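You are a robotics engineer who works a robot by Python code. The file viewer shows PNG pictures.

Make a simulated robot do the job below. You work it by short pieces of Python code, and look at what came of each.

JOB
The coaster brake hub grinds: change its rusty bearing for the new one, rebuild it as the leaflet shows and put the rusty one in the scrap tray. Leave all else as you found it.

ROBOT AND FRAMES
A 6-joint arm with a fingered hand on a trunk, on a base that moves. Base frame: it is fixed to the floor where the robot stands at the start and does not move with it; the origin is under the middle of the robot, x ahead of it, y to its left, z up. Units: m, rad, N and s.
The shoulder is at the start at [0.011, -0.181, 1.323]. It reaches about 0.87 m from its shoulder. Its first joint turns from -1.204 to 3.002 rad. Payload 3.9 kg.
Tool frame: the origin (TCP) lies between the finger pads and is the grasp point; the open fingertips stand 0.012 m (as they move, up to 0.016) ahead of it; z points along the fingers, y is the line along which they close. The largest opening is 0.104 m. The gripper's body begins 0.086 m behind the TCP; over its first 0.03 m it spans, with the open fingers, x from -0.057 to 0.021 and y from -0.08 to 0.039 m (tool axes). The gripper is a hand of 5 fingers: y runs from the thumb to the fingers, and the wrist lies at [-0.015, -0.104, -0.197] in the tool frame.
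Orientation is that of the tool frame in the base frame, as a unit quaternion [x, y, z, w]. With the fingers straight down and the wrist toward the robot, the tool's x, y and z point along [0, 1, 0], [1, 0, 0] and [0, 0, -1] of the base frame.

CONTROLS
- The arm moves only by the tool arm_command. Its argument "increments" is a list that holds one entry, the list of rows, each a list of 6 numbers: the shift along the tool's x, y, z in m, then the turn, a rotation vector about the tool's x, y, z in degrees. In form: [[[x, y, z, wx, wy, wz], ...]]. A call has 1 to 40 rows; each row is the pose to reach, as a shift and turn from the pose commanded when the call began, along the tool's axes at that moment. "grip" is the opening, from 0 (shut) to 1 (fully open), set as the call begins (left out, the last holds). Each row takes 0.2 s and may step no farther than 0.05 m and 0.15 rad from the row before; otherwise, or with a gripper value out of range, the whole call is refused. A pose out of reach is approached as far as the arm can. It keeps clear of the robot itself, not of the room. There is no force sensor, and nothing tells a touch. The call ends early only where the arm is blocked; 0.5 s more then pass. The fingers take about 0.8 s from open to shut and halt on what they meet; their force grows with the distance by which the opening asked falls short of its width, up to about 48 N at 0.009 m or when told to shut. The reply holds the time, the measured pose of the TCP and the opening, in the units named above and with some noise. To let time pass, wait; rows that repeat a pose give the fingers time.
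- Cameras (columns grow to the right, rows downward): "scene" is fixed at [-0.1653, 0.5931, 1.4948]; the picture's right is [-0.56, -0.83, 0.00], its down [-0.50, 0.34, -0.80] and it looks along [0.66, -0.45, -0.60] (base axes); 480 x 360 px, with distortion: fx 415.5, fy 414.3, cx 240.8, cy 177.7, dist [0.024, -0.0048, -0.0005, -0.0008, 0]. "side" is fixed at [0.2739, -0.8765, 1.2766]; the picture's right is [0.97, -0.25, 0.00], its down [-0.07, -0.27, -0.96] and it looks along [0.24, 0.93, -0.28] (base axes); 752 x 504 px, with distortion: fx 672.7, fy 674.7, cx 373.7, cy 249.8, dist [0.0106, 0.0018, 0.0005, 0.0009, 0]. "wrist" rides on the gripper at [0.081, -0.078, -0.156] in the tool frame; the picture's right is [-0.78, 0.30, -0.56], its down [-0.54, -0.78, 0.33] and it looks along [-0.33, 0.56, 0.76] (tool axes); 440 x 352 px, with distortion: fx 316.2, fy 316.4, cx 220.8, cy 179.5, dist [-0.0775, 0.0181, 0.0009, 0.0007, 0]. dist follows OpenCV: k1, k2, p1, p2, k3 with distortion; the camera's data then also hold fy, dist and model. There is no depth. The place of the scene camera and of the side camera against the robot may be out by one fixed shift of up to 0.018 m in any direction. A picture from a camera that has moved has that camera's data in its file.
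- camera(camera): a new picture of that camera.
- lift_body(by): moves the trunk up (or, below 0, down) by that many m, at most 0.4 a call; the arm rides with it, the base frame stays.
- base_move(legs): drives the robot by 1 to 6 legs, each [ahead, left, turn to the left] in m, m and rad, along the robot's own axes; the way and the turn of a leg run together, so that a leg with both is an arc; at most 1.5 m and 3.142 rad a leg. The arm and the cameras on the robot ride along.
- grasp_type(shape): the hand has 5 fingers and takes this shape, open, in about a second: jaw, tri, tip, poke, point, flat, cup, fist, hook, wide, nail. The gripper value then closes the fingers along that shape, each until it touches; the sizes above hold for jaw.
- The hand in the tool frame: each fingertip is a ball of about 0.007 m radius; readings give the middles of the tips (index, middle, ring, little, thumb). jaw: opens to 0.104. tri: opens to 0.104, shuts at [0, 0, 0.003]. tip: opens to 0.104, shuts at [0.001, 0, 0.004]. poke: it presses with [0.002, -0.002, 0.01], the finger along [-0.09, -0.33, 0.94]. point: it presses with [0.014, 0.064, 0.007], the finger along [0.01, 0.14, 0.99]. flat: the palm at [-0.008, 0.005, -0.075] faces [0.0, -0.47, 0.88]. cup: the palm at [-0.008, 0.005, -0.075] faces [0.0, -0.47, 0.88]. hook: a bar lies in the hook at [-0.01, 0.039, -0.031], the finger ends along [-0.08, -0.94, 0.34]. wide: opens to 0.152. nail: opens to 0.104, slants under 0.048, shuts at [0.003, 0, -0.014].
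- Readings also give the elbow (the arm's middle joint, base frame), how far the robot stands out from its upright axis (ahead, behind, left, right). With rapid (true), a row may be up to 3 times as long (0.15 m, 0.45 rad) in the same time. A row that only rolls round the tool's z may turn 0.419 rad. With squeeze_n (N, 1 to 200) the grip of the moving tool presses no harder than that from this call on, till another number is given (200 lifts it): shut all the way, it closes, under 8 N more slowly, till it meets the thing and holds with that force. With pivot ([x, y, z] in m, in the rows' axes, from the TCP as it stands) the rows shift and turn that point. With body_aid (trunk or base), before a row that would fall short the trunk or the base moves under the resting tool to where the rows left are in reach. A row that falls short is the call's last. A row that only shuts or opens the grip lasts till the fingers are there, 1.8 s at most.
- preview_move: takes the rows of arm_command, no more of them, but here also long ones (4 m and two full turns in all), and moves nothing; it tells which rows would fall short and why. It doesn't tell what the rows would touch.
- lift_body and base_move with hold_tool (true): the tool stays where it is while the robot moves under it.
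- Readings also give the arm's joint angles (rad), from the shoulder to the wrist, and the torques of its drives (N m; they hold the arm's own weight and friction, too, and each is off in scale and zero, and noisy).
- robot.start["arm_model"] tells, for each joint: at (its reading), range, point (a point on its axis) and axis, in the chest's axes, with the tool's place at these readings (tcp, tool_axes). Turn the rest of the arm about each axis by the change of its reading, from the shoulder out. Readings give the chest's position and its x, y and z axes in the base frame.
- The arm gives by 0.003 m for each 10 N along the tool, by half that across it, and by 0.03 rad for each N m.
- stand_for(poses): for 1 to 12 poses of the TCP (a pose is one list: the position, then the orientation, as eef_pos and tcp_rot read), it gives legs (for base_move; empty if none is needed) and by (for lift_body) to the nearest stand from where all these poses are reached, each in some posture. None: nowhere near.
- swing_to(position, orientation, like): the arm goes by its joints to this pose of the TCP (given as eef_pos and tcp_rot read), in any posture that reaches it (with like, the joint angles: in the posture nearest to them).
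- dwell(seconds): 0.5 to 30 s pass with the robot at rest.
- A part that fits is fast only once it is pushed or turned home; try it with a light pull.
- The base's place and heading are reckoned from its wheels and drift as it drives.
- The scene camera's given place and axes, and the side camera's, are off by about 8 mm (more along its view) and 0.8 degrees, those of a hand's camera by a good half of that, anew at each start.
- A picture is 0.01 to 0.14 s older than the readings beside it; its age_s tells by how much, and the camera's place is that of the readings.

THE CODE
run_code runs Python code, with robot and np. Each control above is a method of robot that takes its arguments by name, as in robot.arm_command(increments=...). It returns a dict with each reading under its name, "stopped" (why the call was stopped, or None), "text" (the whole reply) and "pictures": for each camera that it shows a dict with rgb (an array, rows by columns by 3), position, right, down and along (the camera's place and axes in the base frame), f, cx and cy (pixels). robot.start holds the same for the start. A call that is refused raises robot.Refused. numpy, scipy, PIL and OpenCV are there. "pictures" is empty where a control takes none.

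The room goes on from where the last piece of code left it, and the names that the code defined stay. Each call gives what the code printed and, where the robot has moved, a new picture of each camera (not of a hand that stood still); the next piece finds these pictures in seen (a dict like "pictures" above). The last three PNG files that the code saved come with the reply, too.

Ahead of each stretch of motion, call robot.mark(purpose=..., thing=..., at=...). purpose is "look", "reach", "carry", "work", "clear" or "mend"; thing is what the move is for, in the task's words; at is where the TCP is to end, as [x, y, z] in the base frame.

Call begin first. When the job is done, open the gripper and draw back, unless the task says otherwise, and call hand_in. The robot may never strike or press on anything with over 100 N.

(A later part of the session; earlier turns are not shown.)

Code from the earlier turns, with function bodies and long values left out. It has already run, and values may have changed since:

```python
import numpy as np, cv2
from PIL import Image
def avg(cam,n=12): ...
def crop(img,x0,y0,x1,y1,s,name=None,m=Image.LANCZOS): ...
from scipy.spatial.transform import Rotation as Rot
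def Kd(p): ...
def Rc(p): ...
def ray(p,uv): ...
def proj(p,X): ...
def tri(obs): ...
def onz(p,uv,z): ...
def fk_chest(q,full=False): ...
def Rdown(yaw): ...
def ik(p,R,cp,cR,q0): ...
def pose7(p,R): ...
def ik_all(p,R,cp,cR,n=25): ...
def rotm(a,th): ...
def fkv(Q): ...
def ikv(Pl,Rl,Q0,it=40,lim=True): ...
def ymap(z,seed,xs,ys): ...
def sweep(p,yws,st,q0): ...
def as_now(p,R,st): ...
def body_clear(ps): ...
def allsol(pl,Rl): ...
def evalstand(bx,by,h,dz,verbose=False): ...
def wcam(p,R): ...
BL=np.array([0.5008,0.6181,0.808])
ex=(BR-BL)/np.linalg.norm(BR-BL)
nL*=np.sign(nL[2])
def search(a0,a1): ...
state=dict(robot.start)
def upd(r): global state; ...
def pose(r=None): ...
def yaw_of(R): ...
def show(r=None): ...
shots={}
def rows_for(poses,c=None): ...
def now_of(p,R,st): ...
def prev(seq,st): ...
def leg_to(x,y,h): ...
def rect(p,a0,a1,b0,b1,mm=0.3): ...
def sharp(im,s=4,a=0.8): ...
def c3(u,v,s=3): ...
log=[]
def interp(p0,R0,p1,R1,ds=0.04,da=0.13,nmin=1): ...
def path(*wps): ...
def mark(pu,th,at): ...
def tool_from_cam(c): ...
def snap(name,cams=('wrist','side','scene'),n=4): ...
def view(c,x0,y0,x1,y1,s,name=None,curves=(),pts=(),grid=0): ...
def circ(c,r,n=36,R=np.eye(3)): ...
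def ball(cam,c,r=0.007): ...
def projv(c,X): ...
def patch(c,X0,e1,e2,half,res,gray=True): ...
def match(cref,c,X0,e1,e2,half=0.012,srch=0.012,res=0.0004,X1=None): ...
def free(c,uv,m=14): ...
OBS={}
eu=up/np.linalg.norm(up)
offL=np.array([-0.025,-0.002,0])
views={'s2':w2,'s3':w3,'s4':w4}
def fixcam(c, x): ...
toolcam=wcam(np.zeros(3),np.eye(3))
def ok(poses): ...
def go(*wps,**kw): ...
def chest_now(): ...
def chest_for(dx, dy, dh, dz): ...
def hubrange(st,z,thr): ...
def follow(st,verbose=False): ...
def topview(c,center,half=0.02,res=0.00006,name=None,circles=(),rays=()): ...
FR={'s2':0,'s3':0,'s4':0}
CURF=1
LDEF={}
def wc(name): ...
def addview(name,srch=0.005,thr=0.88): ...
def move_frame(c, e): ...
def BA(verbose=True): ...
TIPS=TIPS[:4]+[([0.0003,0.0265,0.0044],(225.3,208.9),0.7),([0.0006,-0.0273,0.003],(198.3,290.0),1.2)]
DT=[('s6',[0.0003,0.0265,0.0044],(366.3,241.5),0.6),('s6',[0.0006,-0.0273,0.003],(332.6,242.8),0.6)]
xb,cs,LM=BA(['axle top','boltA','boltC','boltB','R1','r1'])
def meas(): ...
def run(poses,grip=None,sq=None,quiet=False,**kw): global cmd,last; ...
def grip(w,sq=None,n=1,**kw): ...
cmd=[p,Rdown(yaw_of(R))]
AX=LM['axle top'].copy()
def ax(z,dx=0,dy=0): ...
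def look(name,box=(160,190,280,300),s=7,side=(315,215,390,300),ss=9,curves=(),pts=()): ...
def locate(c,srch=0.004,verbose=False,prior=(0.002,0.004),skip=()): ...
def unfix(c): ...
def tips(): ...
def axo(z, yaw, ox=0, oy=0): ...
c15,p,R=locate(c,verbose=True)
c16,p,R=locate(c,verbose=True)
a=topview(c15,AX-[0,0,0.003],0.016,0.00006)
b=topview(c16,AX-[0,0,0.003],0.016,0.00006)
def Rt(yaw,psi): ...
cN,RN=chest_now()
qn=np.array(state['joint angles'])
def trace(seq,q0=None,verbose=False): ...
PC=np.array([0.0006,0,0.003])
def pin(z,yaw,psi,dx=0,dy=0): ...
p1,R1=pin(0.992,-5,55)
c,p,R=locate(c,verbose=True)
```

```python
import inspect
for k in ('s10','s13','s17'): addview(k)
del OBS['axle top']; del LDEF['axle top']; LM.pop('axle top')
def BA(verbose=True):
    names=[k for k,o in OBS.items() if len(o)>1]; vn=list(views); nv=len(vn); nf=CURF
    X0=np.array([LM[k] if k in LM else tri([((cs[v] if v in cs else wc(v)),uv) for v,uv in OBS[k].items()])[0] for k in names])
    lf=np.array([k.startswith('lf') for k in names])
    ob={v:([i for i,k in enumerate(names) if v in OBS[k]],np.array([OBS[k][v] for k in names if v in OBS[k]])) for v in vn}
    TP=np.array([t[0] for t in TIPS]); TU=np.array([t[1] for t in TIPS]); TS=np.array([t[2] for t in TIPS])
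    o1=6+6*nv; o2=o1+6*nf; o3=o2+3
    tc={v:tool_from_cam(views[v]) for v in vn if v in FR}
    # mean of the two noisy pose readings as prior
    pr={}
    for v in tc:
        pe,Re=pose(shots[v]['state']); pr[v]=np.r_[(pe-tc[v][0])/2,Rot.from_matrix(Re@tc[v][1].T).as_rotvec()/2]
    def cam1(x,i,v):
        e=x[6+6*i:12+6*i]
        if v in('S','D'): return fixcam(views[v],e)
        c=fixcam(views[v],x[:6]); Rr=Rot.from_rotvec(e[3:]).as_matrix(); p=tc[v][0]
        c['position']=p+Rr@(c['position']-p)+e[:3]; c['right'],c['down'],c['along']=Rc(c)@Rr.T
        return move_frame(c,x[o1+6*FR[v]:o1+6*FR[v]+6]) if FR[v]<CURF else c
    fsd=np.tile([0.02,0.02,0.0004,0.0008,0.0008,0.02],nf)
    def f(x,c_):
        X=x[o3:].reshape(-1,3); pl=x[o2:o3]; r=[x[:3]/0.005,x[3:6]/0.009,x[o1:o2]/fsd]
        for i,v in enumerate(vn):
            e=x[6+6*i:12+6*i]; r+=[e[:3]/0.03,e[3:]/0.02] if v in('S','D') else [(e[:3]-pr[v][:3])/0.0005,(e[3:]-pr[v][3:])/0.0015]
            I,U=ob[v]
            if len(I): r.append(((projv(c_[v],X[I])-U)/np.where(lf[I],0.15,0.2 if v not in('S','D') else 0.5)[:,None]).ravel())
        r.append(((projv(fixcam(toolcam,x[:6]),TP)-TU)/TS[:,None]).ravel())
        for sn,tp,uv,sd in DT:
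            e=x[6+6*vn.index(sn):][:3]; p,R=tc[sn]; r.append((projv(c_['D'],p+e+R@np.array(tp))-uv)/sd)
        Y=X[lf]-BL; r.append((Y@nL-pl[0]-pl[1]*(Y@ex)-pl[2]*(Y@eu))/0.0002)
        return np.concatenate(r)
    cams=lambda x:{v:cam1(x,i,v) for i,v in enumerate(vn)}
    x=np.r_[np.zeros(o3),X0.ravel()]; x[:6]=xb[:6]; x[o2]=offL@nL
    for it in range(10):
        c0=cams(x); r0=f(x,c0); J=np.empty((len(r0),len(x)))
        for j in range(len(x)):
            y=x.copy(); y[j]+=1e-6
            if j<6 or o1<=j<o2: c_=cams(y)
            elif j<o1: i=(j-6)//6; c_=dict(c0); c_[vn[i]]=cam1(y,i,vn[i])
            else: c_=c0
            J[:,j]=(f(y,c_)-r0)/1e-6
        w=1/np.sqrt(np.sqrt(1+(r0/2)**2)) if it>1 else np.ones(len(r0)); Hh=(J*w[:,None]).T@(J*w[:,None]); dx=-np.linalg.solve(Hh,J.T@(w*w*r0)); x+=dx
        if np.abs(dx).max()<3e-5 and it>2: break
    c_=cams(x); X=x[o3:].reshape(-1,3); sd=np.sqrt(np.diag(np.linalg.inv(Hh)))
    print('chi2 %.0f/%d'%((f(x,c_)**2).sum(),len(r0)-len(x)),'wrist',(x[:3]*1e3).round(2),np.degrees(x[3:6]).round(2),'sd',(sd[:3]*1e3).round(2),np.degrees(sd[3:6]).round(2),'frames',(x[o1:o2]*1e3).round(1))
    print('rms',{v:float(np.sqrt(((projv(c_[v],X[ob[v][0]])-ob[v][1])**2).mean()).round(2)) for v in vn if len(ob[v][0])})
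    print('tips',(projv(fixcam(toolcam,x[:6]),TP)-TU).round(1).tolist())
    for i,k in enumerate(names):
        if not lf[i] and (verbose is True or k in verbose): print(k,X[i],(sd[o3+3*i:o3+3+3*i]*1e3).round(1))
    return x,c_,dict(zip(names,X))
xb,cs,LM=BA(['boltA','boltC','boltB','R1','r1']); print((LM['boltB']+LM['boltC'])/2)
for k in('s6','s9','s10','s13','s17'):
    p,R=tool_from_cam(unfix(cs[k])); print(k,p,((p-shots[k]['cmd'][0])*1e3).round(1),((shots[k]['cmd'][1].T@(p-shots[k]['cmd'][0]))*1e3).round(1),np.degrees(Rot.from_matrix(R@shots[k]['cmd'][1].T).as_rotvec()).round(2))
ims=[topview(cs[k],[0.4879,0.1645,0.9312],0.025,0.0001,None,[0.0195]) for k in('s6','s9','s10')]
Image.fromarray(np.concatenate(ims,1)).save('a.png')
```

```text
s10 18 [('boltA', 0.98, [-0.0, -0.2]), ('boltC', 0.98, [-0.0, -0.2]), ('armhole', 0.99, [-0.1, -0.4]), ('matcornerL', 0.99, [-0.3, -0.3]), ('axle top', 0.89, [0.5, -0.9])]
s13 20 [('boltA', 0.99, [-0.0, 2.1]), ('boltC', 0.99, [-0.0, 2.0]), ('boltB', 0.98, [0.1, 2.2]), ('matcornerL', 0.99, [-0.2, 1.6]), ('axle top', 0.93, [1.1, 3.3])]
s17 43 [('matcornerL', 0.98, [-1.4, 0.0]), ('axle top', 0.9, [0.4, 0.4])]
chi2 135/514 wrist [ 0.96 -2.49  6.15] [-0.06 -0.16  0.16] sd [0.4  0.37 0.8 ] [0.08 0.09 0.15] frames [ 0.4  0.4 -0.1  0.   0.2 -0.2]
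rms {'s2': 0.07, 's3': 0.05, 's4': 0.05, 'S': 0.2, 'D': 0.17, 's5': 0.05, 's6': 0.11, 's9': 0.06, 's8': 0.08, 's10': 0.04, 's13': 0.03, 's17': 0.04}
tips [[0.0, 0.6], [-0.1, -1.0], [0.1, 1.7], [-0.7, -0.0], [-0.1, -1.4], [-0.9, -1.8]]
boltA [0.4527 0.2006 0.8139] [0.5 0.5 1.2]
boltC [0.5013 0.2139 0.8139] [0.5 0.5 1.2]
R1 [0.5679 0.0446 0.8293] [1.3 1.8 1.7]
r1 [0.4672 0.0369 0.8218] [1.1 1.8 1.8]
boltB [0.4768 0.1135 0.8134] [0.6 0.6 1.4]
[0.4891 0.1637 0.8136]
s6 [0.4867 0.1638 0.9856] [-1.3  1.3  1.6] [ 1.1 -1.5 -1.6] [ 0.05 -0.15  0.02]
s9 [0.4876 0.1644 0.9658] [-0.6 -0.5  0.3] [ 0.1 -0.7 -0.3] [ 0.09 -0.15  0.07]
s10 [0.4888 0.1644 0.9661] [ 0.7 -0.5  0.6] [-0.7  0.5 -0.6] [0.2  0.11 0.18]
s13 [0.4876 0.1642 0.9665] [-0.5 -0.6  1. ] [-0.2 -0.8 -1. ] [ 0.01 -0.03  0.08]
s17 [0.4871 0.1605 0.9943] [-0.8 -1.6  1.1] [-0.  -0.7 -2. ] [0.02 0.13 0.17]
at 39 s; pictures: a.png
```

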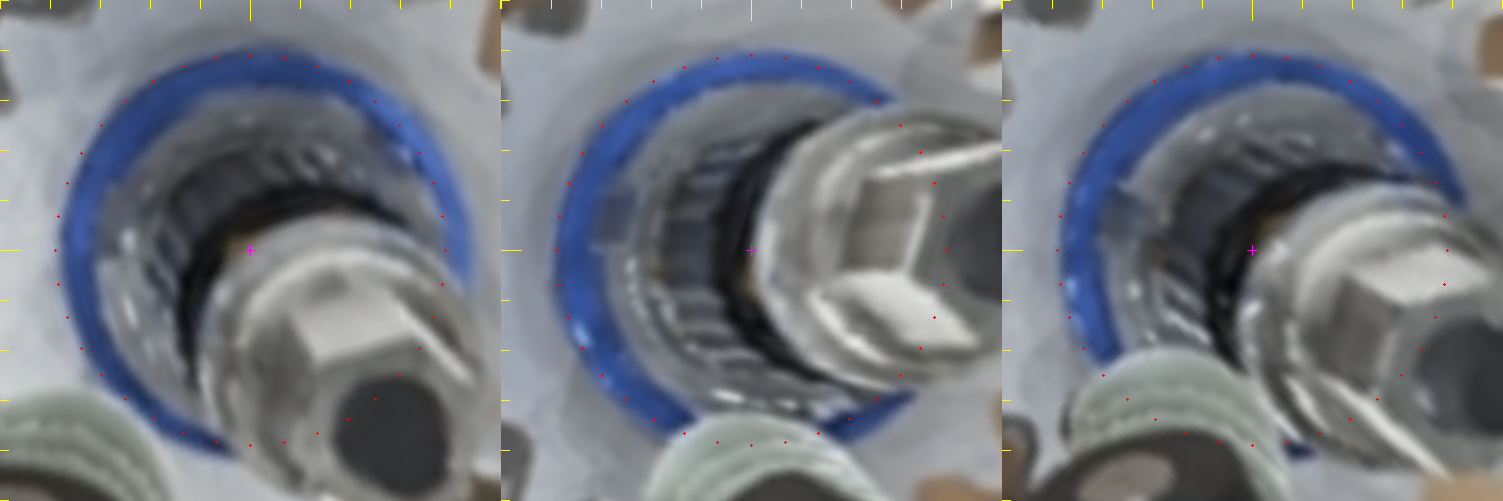

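```python
AX=np.array([0.4891,0.1639,0.9685])
cmd[0]=cmd[0]+cmd[1]@np.array([0,-0.0006,-0.001])
mark('reach','axle nut',pin(0.9618,-5,55)[0])
go(pin(0.9618,-5,55)+(0.008,),grip=0.026)
grip(0.006,200); tips()
c=look('s18',pts=[AX],side=None); c18,p,R=locate(c,verbose=True); print(p,cmd[0])
mark('work','axle nut',pin(0.9618,15,55)[0])
go(pin(0.9618,15,55)+(0.01,0.09)); tips()
c=look('s19',pts=[AX],side=None); c19,p,R=locate(c,verbose=True); print(p,cmd[0])
Image.fromarray(np.concatenate([topview(c,AX-[0,0,0.003],0.016,0.00006) for c in(c18,c19)],1)).save('a.png')
```

```text
t40.1 [0.4882 0.1609 0.9628] yaw -5.0 err [-0.6 -0.2 -0.3] [ 0.08  0.14 -0.02] w30.2 I [ 1.3 15.8  3.4] T [  0.7 -18.    2.6] 
t41.1 [0.4874 0.163  0.9645] yaw -5.0 err [-1.5  1.9  1.5] [ 0.17 -0.16 -0.03] w18.5 I [ 0.8 15.4  2. ] T [ 0.7 -9.2 -0.6] 
tips [[0.8, 15.4, 2.0], [-7.6, -3.0, -53.1], [0.7, -9.2, -0.6]] tau [13.81, 4.47, -0.09, 5.54, -1.44, 2.07, 0.1]
42 corr [-1.57 -0.76 -1.43] [-0.11  0.08  0.09] sd [0.34 0.19 0.47] rms 0.06
[0.4858 0.1623 0.9631] [0.4889 0.1611 0.963 ]
t42.4 [0.4846 0.1618 0.9639] yaw 15.3 err [-5.2  0.6  0.9] [0.14 0.15 0.27] w18.4 I [ 0.8 15.4  2. ] T [ 0.4 -7.8 -0.5] 
tips [[0.8, 15.4, 2.0], [-7.7, -2.3, -59.0], [0.4, -7.8, -0.5]] tau [16.59, 7.09, -0.06, 4.73, -1.21, 2.37, 0.04]
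35 corr [ 0.79 -0.47 -0.23] [-0.13  0.08 -0.03] sd [0.46 0.25 0.51] rms 0.05
[0.4853 0.1613 0.9636] [0.4898 0.1612 0.963 ]
at 43 s; pictures: scene, wrist, side, s18.png, s19.png, a.png
```

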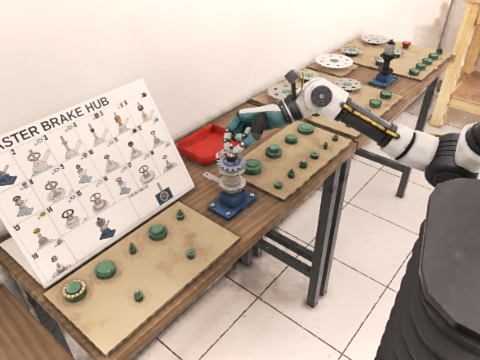

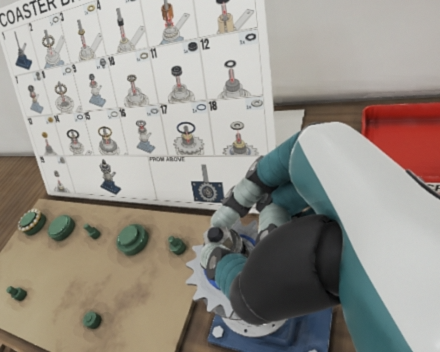

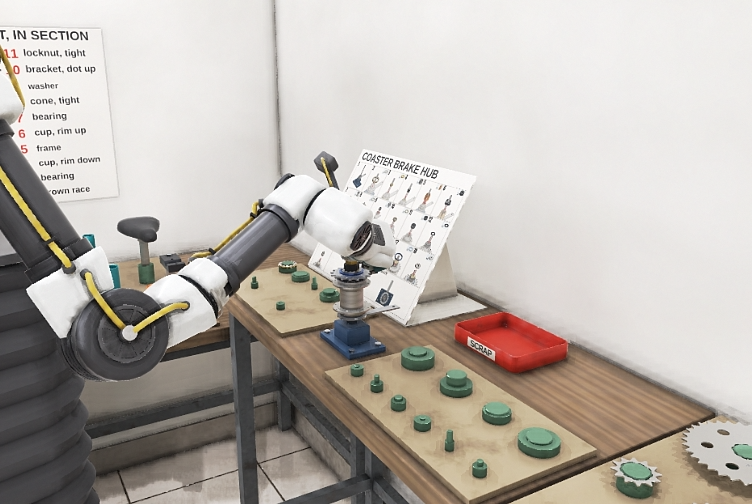

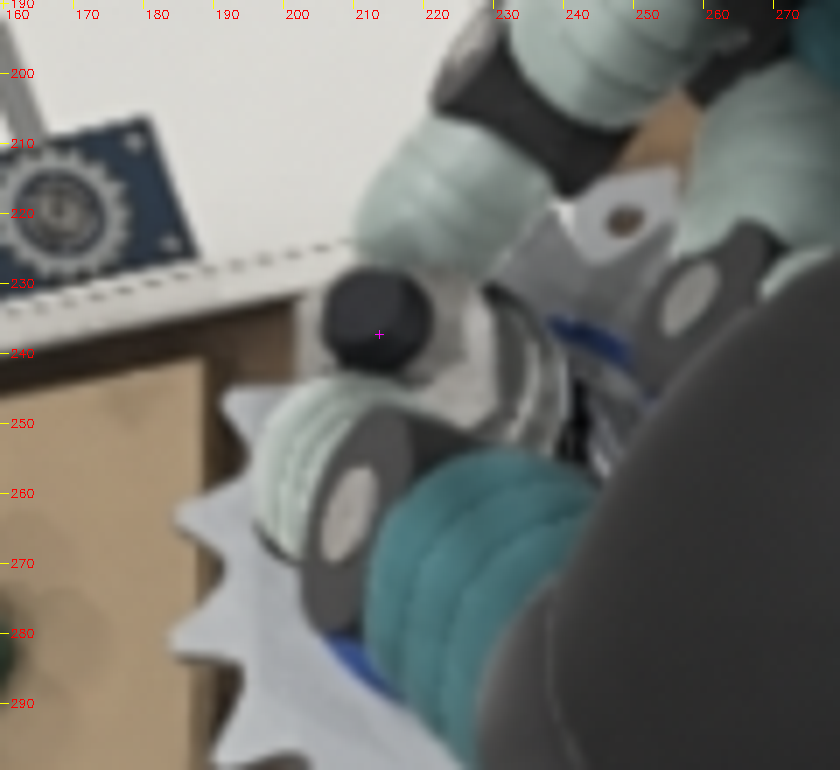

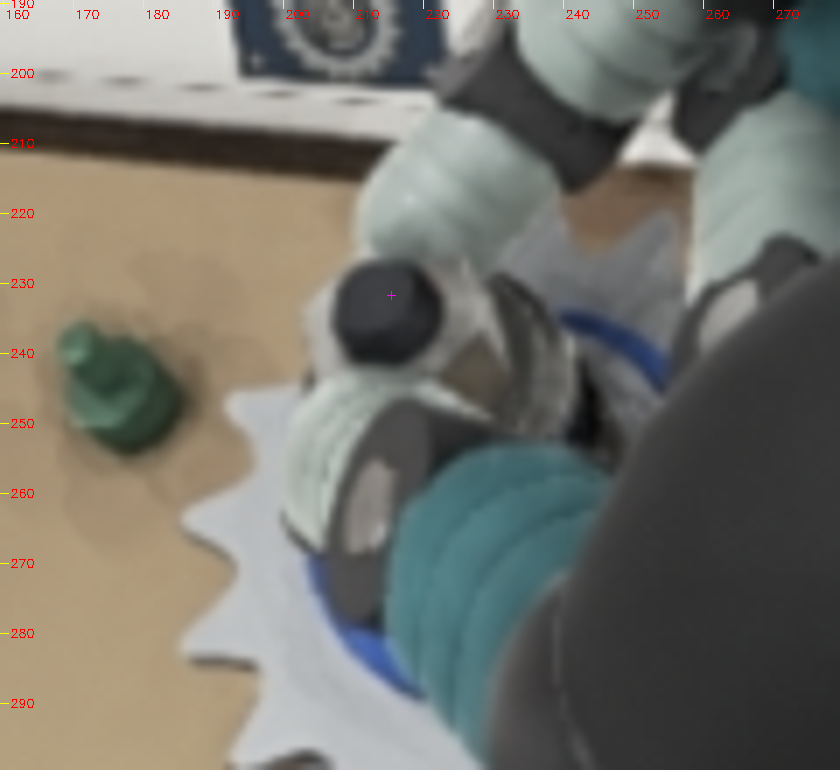

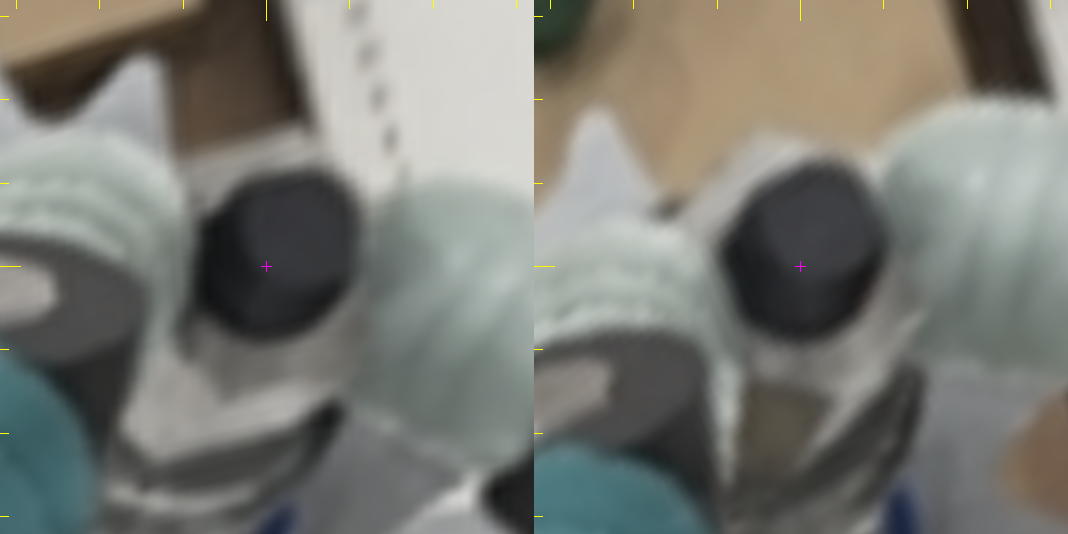

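```python
go(pin(0.9622,60,55)+(0.01,0.14),grip=0.0,sq=15); tips()
c=look('s20',pts=[AX],side=None); c20,p,R=locate(c,verbose=True); print(p,cmd[0])
grip(0.028); tips()
c=look('s21',pts=[AX],side=None); c21,p,R=locate(c,verbose=True); print(p,cmd[0])
Image.fromarray(np.concatenate([topview(c,AX-[0,0,0.003],0.016,0.00006) for c in(c20,c21)],1)).save('a.png')
```

```text
t44.2 [0.4918 0.1632 0.9642] yaw 60.3 err [0.3 0.7 0.7] [0.26 0.2  0.26] w16.1 I [ 1.4 11.   4. ] T [  0.  -14.1   2.2] 
tips [[1.4, 11.0, 4.0], [-7.7, -2.3, -59.0], [0.0, -14.1, 2.2]] tau [19.71, 4.73, -0.14, 5.51, 0.0, 0.57, -0.05]
23 corr [ 0.33  0.04 -0.22] [-0.13 -0.01  0.08] sd [0.54 0.5  0.64] rms 0.12
[0.4922 0.1632 0.9639] [0.4915 0.1625 0.9634]
t45.6 [0.492  0.1623 0.964 ] yaw 60.1 err [ 0.4 -0.2  0.6] [ 0.08 -0.02  0.15] w25.3 I [-0.3 20.2  3.7] T [ -0.1 -21.4   2.3] 
tips [[-0.3, 20.2, 3.7], [-8.3, -3.3, -52.2], [-0.1, -21.4, 2.3]] tau [22.03, 4.02, -0.12, 5.49, 0.44, 0.24, -0.02]
22 corr [ 0.46  0.62 -0.89] [-0.15  0.05  0.09] sd [0.55 0.51 0.67] rms 0.07
[0.4924 0.1629 0.9631] [0.4915 0.1625 0.9634]
at 46 s; pictures: scene, wrist, side, s20.png, s21.png, a.png
```

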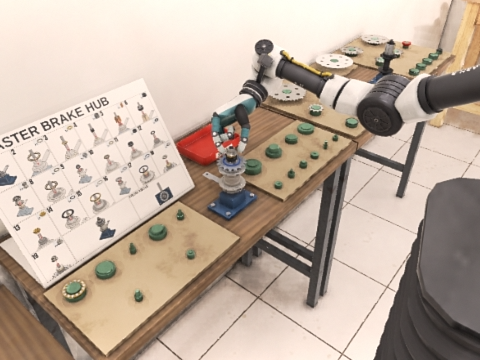

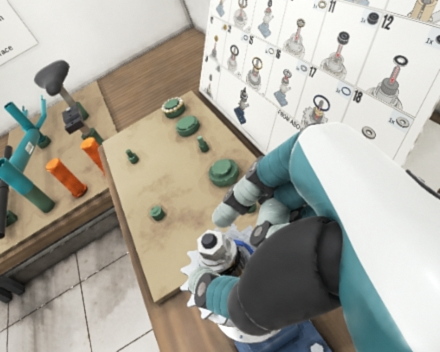

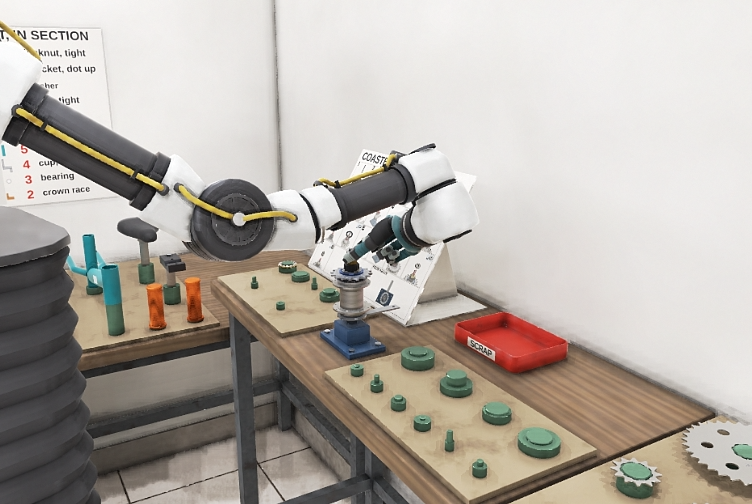

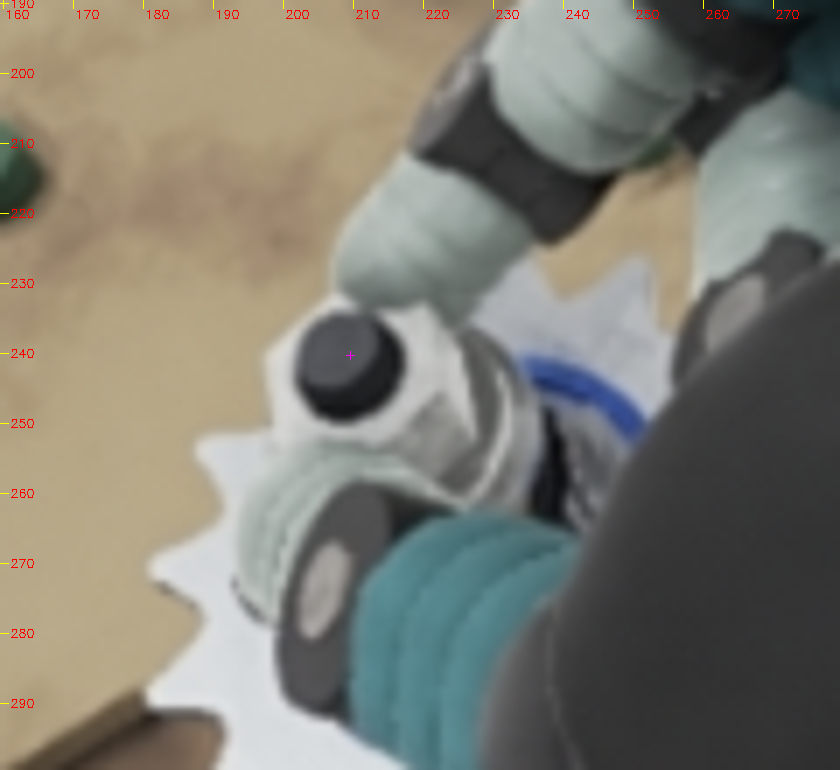

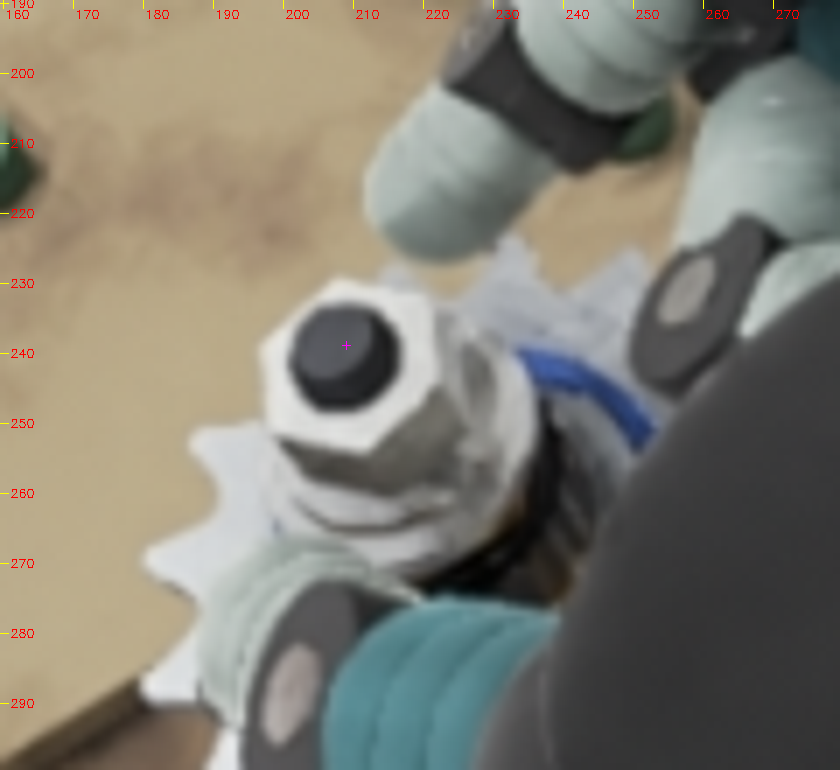

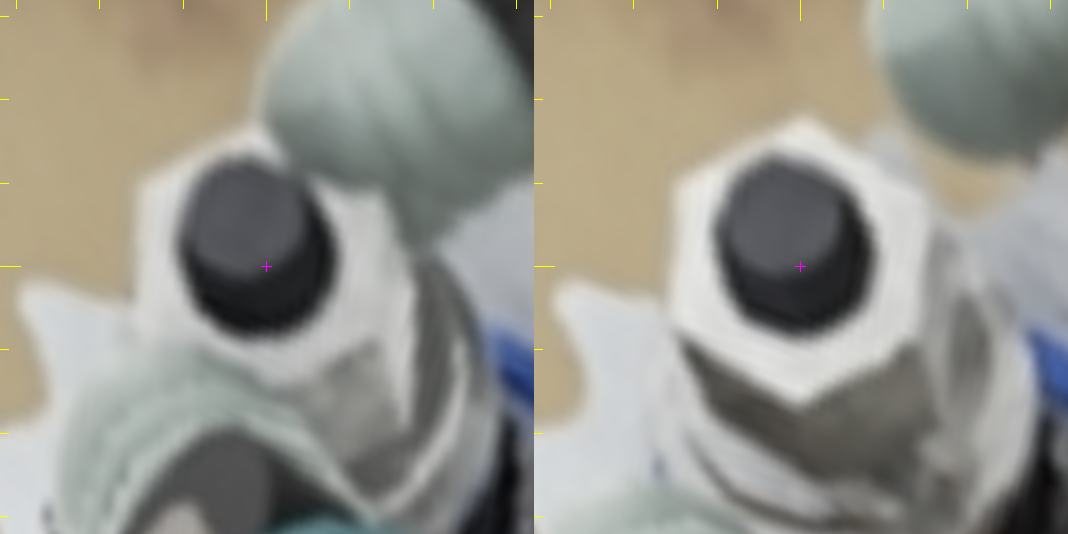

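```python
def pinpath(a,b,da=7.8,dz=0.01):
    # a,b = (z,yaw,psi)
    a=np.array(a,float); b=np.array(b,float)
    ang=np.degrees(np.linalg.norm(Rot.from_matrix(Rt(*a[1:]).T@Rt(*b[1:])).as_rotvec()))
    n=max(1,int(np.ceil(max(max(ang,np.hypot(*(b-a)[1:]))/da,abs(b[0]-a[0])/dz)-1e-9)))
    return [pin(*(a+(b-a)*k/n)) for k in range(1,n+1)]
def gop(ps,**kw):
    if not ok(ps): raise RuntimeError('out of reach')
    return run(ps,**kw)
mark('work','axle nut',pin(0.9622,0,0)[0])
gop(pinpath((0.9622,60,55),(0.9622,0,0),8.3),grip=0.03)
grip(0,10); tips()
gop(pinpath((0.9622,0,0),(0.9622,120,0),20)); tips()
c=look('s22',pts=[AX]); c22,p,R=locate(c,verbose=True); print(p,cmd[0])
```

```text
t48.3 [0.4899 0.1637 0.965 ] yaw 0.0 err [ 0.8  0.4 -0.2] [0.34 0.05 0.  ] w29.7 I [-0.6 21.3  3.8] T [ -0.1 -23.1   3.5] 
t49.8 [0.4898 0.1633 0.9672] yaw 0.1 err [0.7 0.  2. ] [ 0.34 -0.03  0.13] w9.1 I [ 1.  11.   4.4] T [  0.3 -14.5   2.6] 
tips [[1.0, 11.0, 4.4], [-8.7, -3.4, -51.7], [0.3, -14.5, 2.6]] tau [15.51, -2.65, -0.1, 4.55, -0.5, 0.14, 0.0]
t51.5 [0.4878 0.1659 0.9674] yaw 120.2 err [-1.8  1.7  2.2] [0.22 0.17 0.24] w8.2 I [1.2 9.8 3.7] T [  0.6 -14.3   3.6] 
tips [[1.2, 9.8, 3.7], [-7.7, -2.7, -58.1], [0.6, -14.3, 3.6]] tau [19.75, 2.75, 0.0, 4.12, -0.47, 0.01, -0.09]
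2 corr [ 2.   -0.87 -0.05] [-0.02 -0.05 -0.12] sd [0.65 0.61 1.05] rms 0.06
[0.4898 0.165  0.9674] [0.4896 0.1642 0.9652]
at 52 s; pictures: scene, wrist, side, s22.png
```

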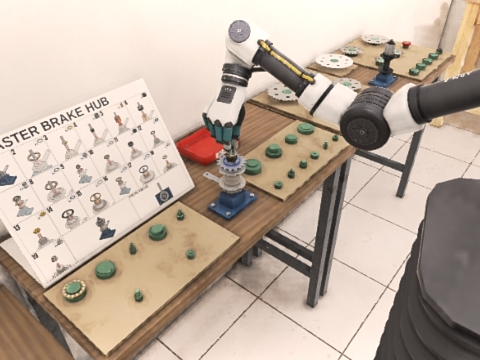

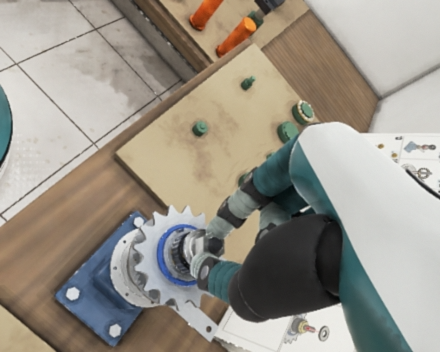

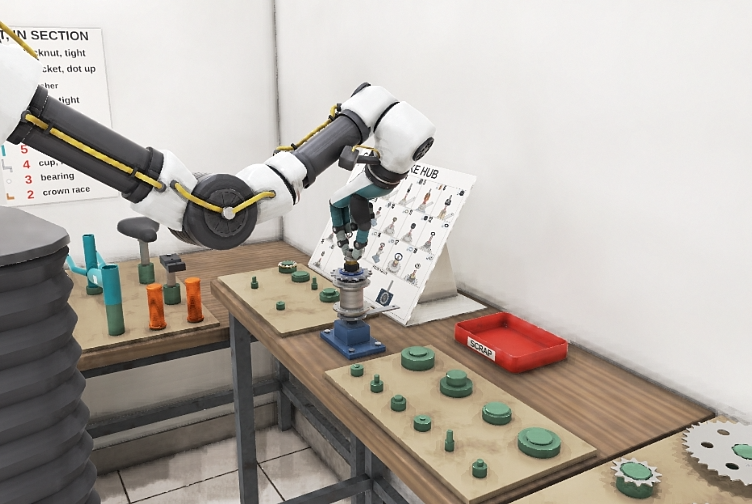

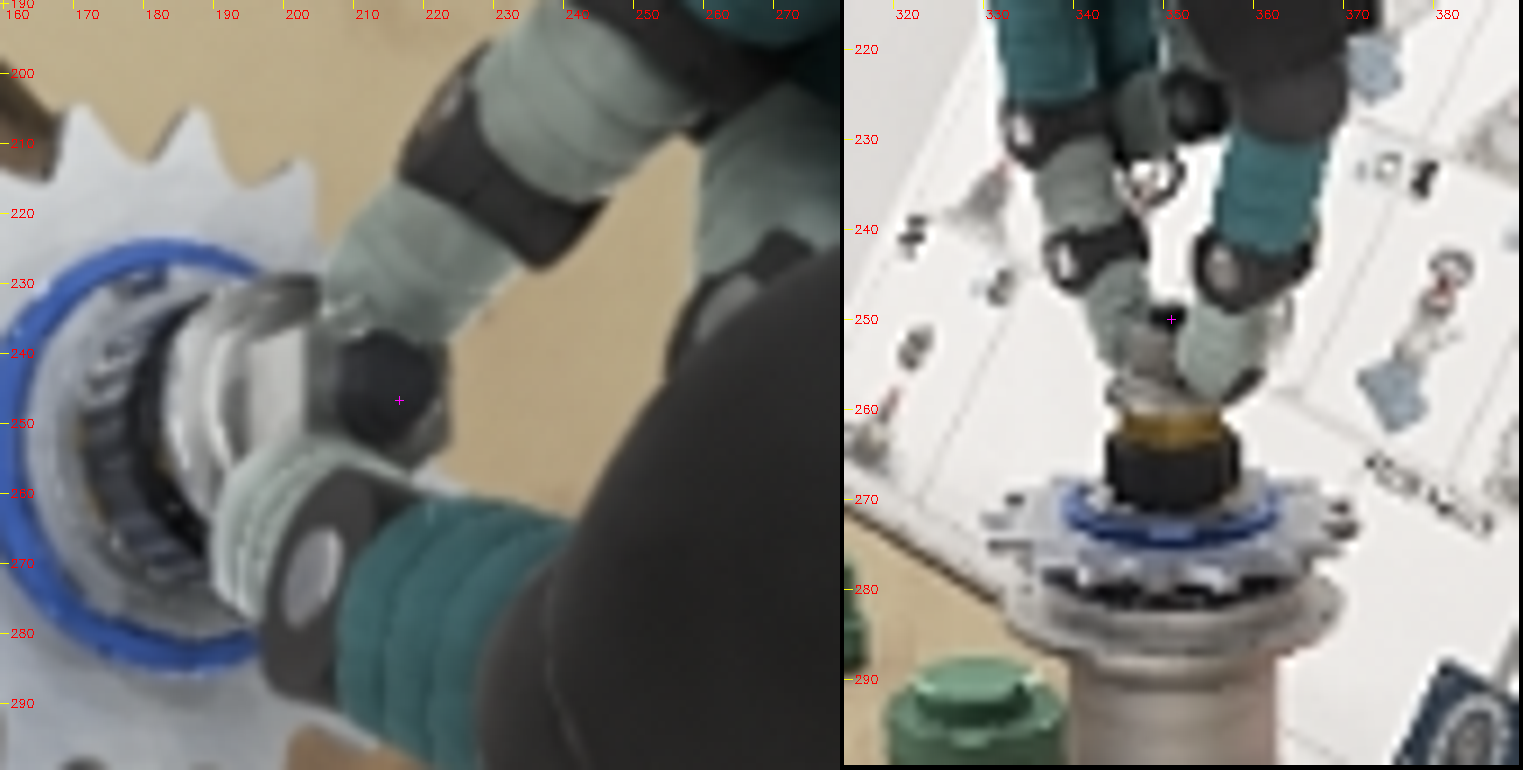

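```python
gop(pinpath((0.9622,120,0),(0.9672,120,0),dz=0.003)); tips()
c=look('s23',pts=[AX]); c23,p,R=locate(c,verbose=True); print(p,cmd[0])
```

```text
t52.2 [0.488  0.1653 0.9678] yaw 120.2 err [-1.6  1.1 -2.4] [0.11 0.32 0.25] w8.1 I [ 1.1 11.   4. ] T [  0.6 -14.3   3.6] 
tips [[1.1, 11.0, 4.0], [-7.7, -2.7, -58.1], [0.6, -14.3, 3.6]] tau [24.46, 3.81, -0.15, 6.46, -0.24, 0.08, 0.05]
1 corr [ 1.78 -0.64 -0.02] [-0.02 -0.05  0.02] sd [0.69 0.67 1.98] rms 0.01
[0.4898 0.1646 0.9678] [0.4896 0.1642 0.9702]
at 52 s; pictures: scene, wrist, side, s23.png
```

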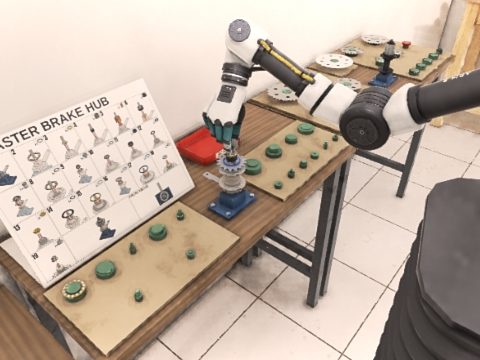

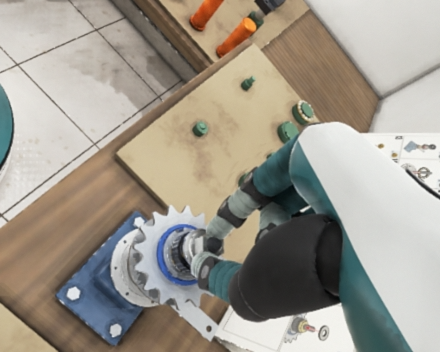

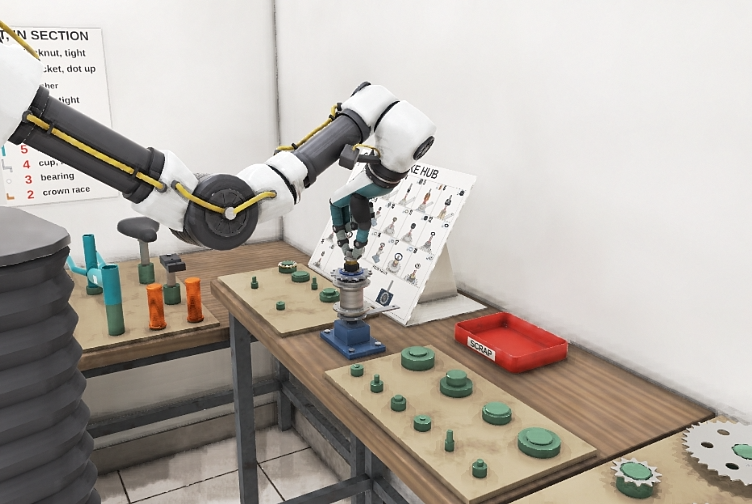

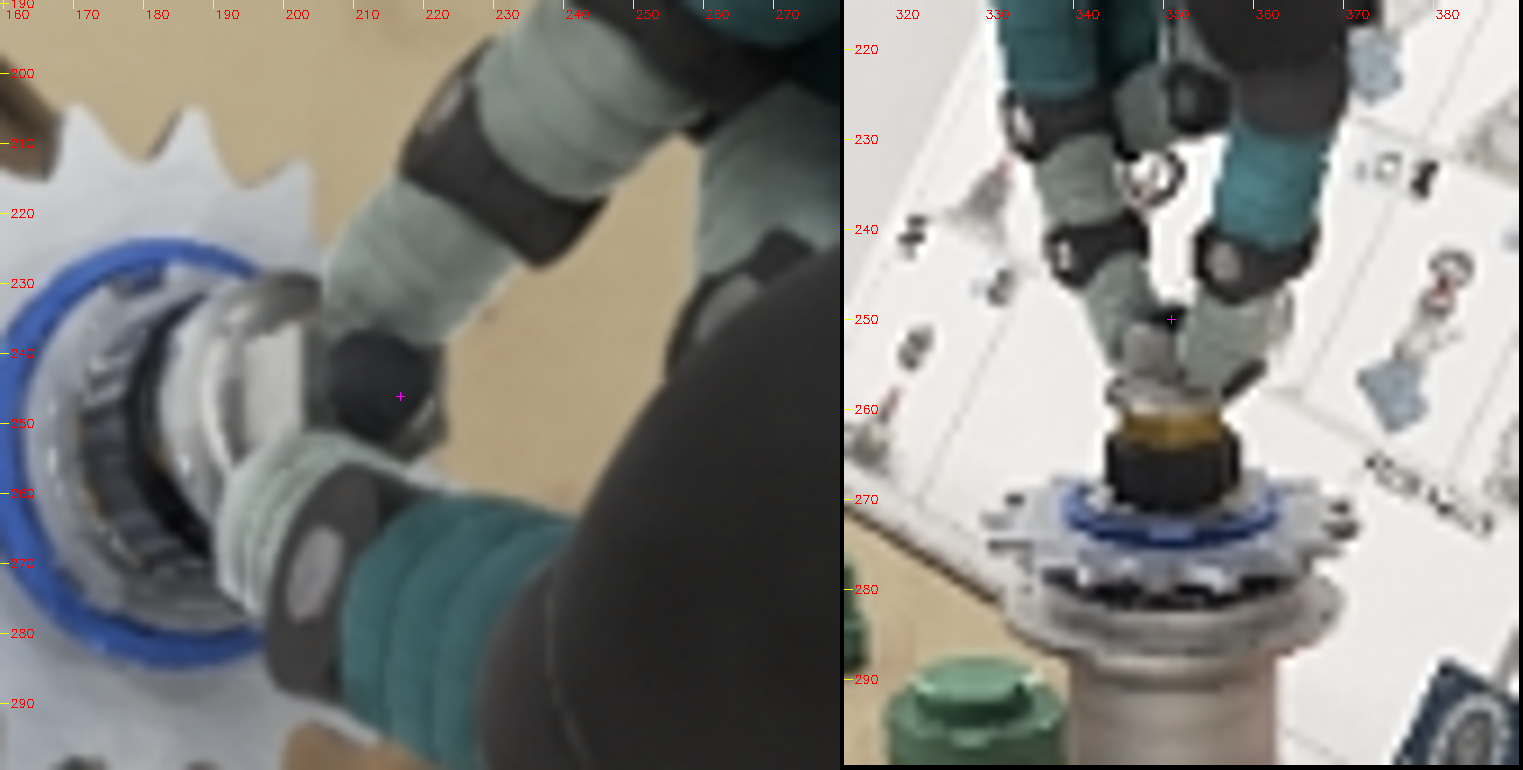

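```python
PC=np.array([0.0003,0,0.003])
def zerr(): return ((last[0][2]+state['eef_pos'][2])/2-cmd[0][2])*1e3
def cur(): # present (z,yaw,psi) of the commanded pinch
    R=cmd[1]; y=yaw_of(R); M=Rdown(y).T@R; return np.array([(cmd[0]+R@PC)[2],y,np.degrees(np.arctan2(M[0,2],M[2,2]))])
def stroke(z,y0,y1,wopen,sq,pull=0.0055,wshut=0.0):
    a=cur()
    gop([pin(z,a[1],0)]+pinpath((z,a[1],0),(z,y0,0),23),grip=wopen,quiet=True)
    grip(wshut,sq,quiet=True); e0=zerr(); t0=state['joint torques'][0]
    gop(pinpath((z,y0,0),(z+pull,y0+6*np.sign(y1-y0),0))+pinpath((z+pull,y0+6*np.sign(y1-y0),0),(z+pull,y1,0),20))
    print('   z err at grip %.1f, at end %.1f'%(e0,zerr()),'tau1',t0,state['joint torques'][0])
    return zerr()
e=stroke(0.9618,-4,118,0.028,10)
c=look('s24',pts=[AX])
```

```text
t57.7 [0.4886 0.1645 0.9695] yaw 118.6 err [-0.8  0.5 -0.8] [0.25 0.46 0.57] w11.7 I [ 0.7 10.6  4.6] T [  0.9 -12.9   2. ] 
   z err at grip 1.0, at end -0.9 tau1 16.06 24.82
at 58 s; pictures: scene, wrist, side, s24.png
```

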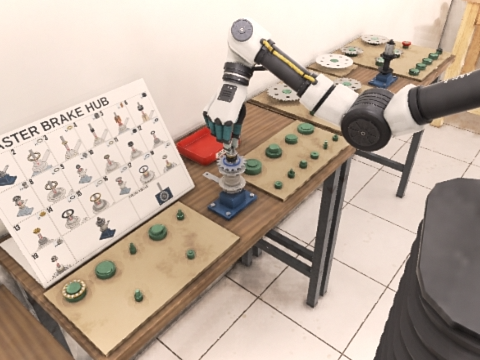

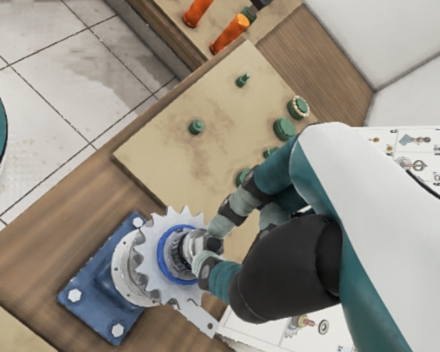

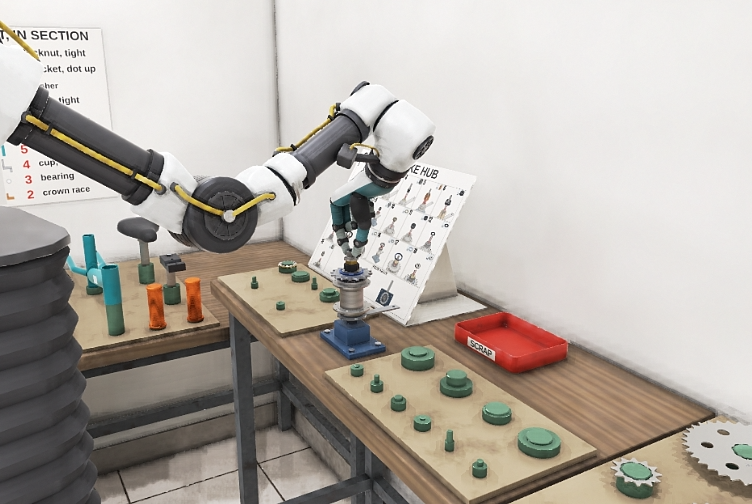

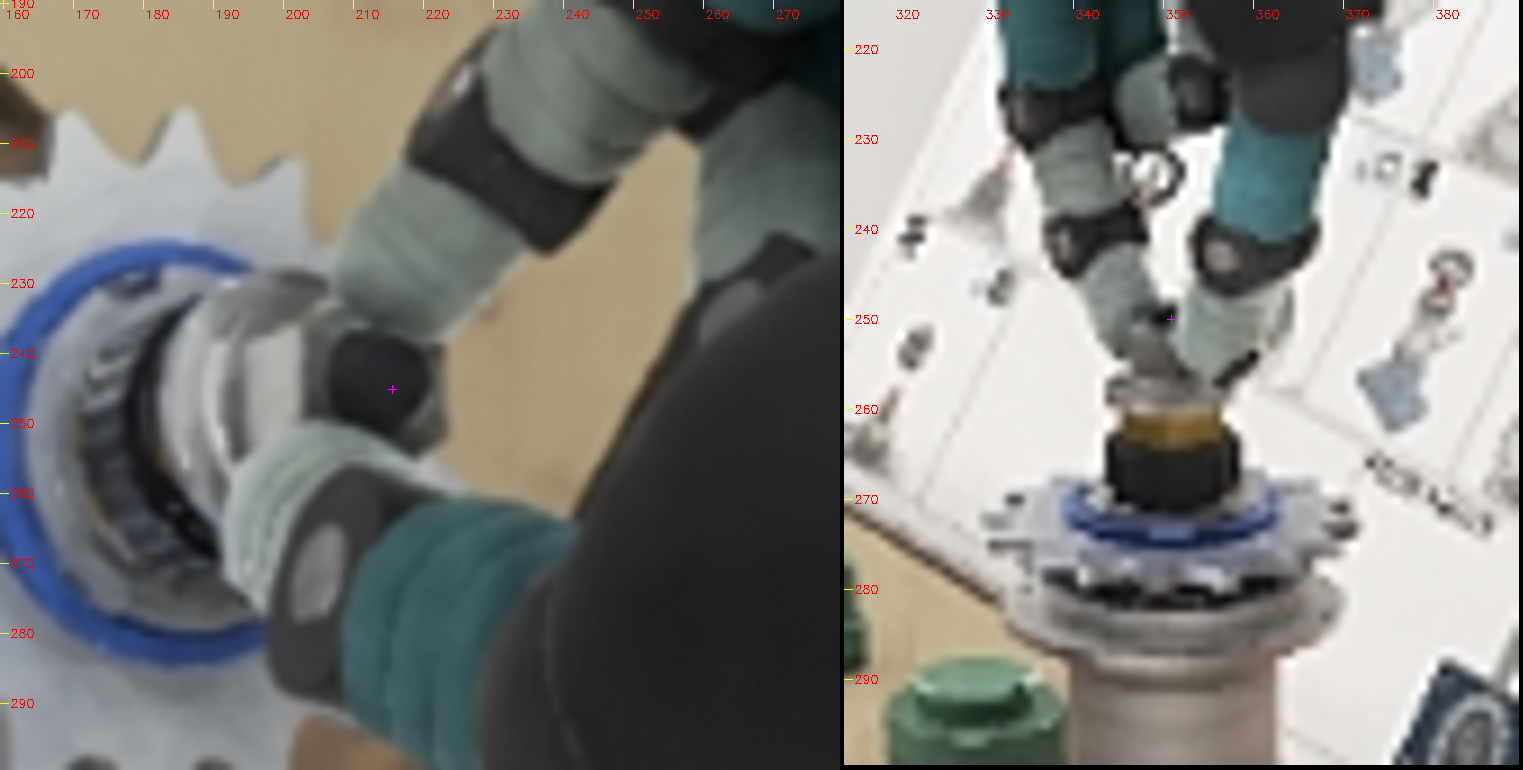

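```python
c24,p,R=locate(c,verbose=True)
Image.fromarray(np.concatenate([topview(c,AX-[0,0,0.003],0.016,0.00007) for c in(c21,c22,c24)],1)).save('a.png')
print([ (k,L[7][-1]) for k,L in enumerate(log[-12:])])
```

```text
2 corr [ 1.34 -0.93  0.62] [-0.   -0.03 -0.13] sd [0.64 0.63 1.1 ] rms 0.07
[(0, -0.02), (1, 0.1), (2, 0.04), (3, -0.05), (4, -0.02), (5, -0.01), (6, 0.0), (7, -0.09), (8, 0.05), (9, 0.04), (10, -0.04), (11, 0.03)]
at 58 s; pictures: a.png
```

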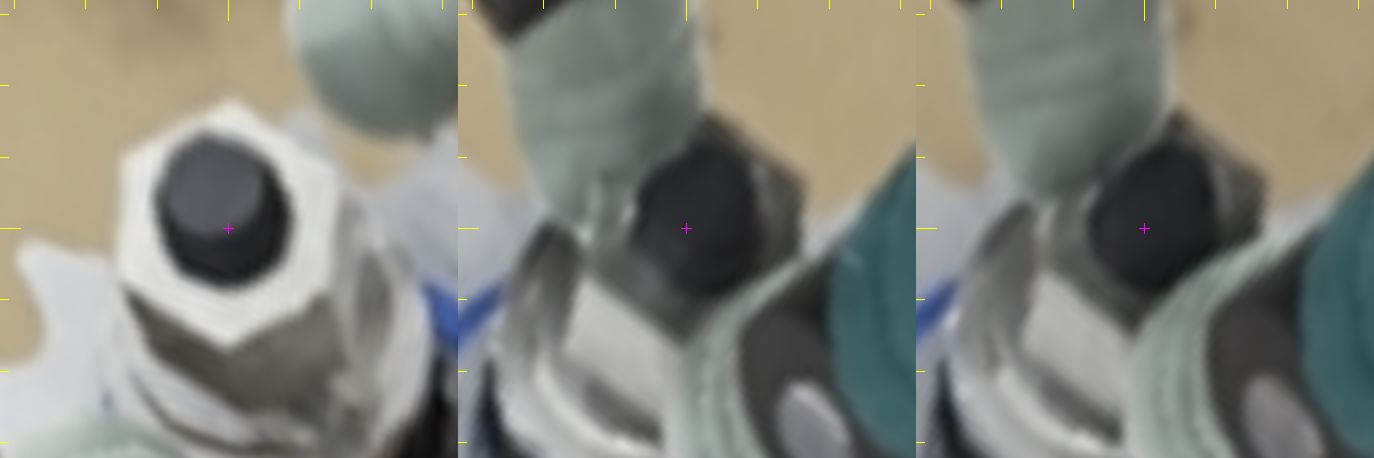

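```python
e=stroke(0.9620,-6,119,0.028,12,0.006)
c=look('s25',pts=[AX]); c25,p,R=locate(c,verbose=True)
```

```text
t62.9 [0.4885 0.1642 0.9704] yaw 119.4 err [-0.9  0.2 -0.6] [0.04 0.31 0.36] w8.5 I [ 1.2 11.   3.4] T [  0.8 -12.4   3.3] 
   z err at grip 1.8, at end -1.3 tau1 16.16 25.46
2 corr [ 0.81  0.03 -0.12] [ 0.01 -0.02 -0.16] sd [0.63 0.62 1.08] rms 0.07
at 63 s; pictures: scene, wrist, side, s25.png
```

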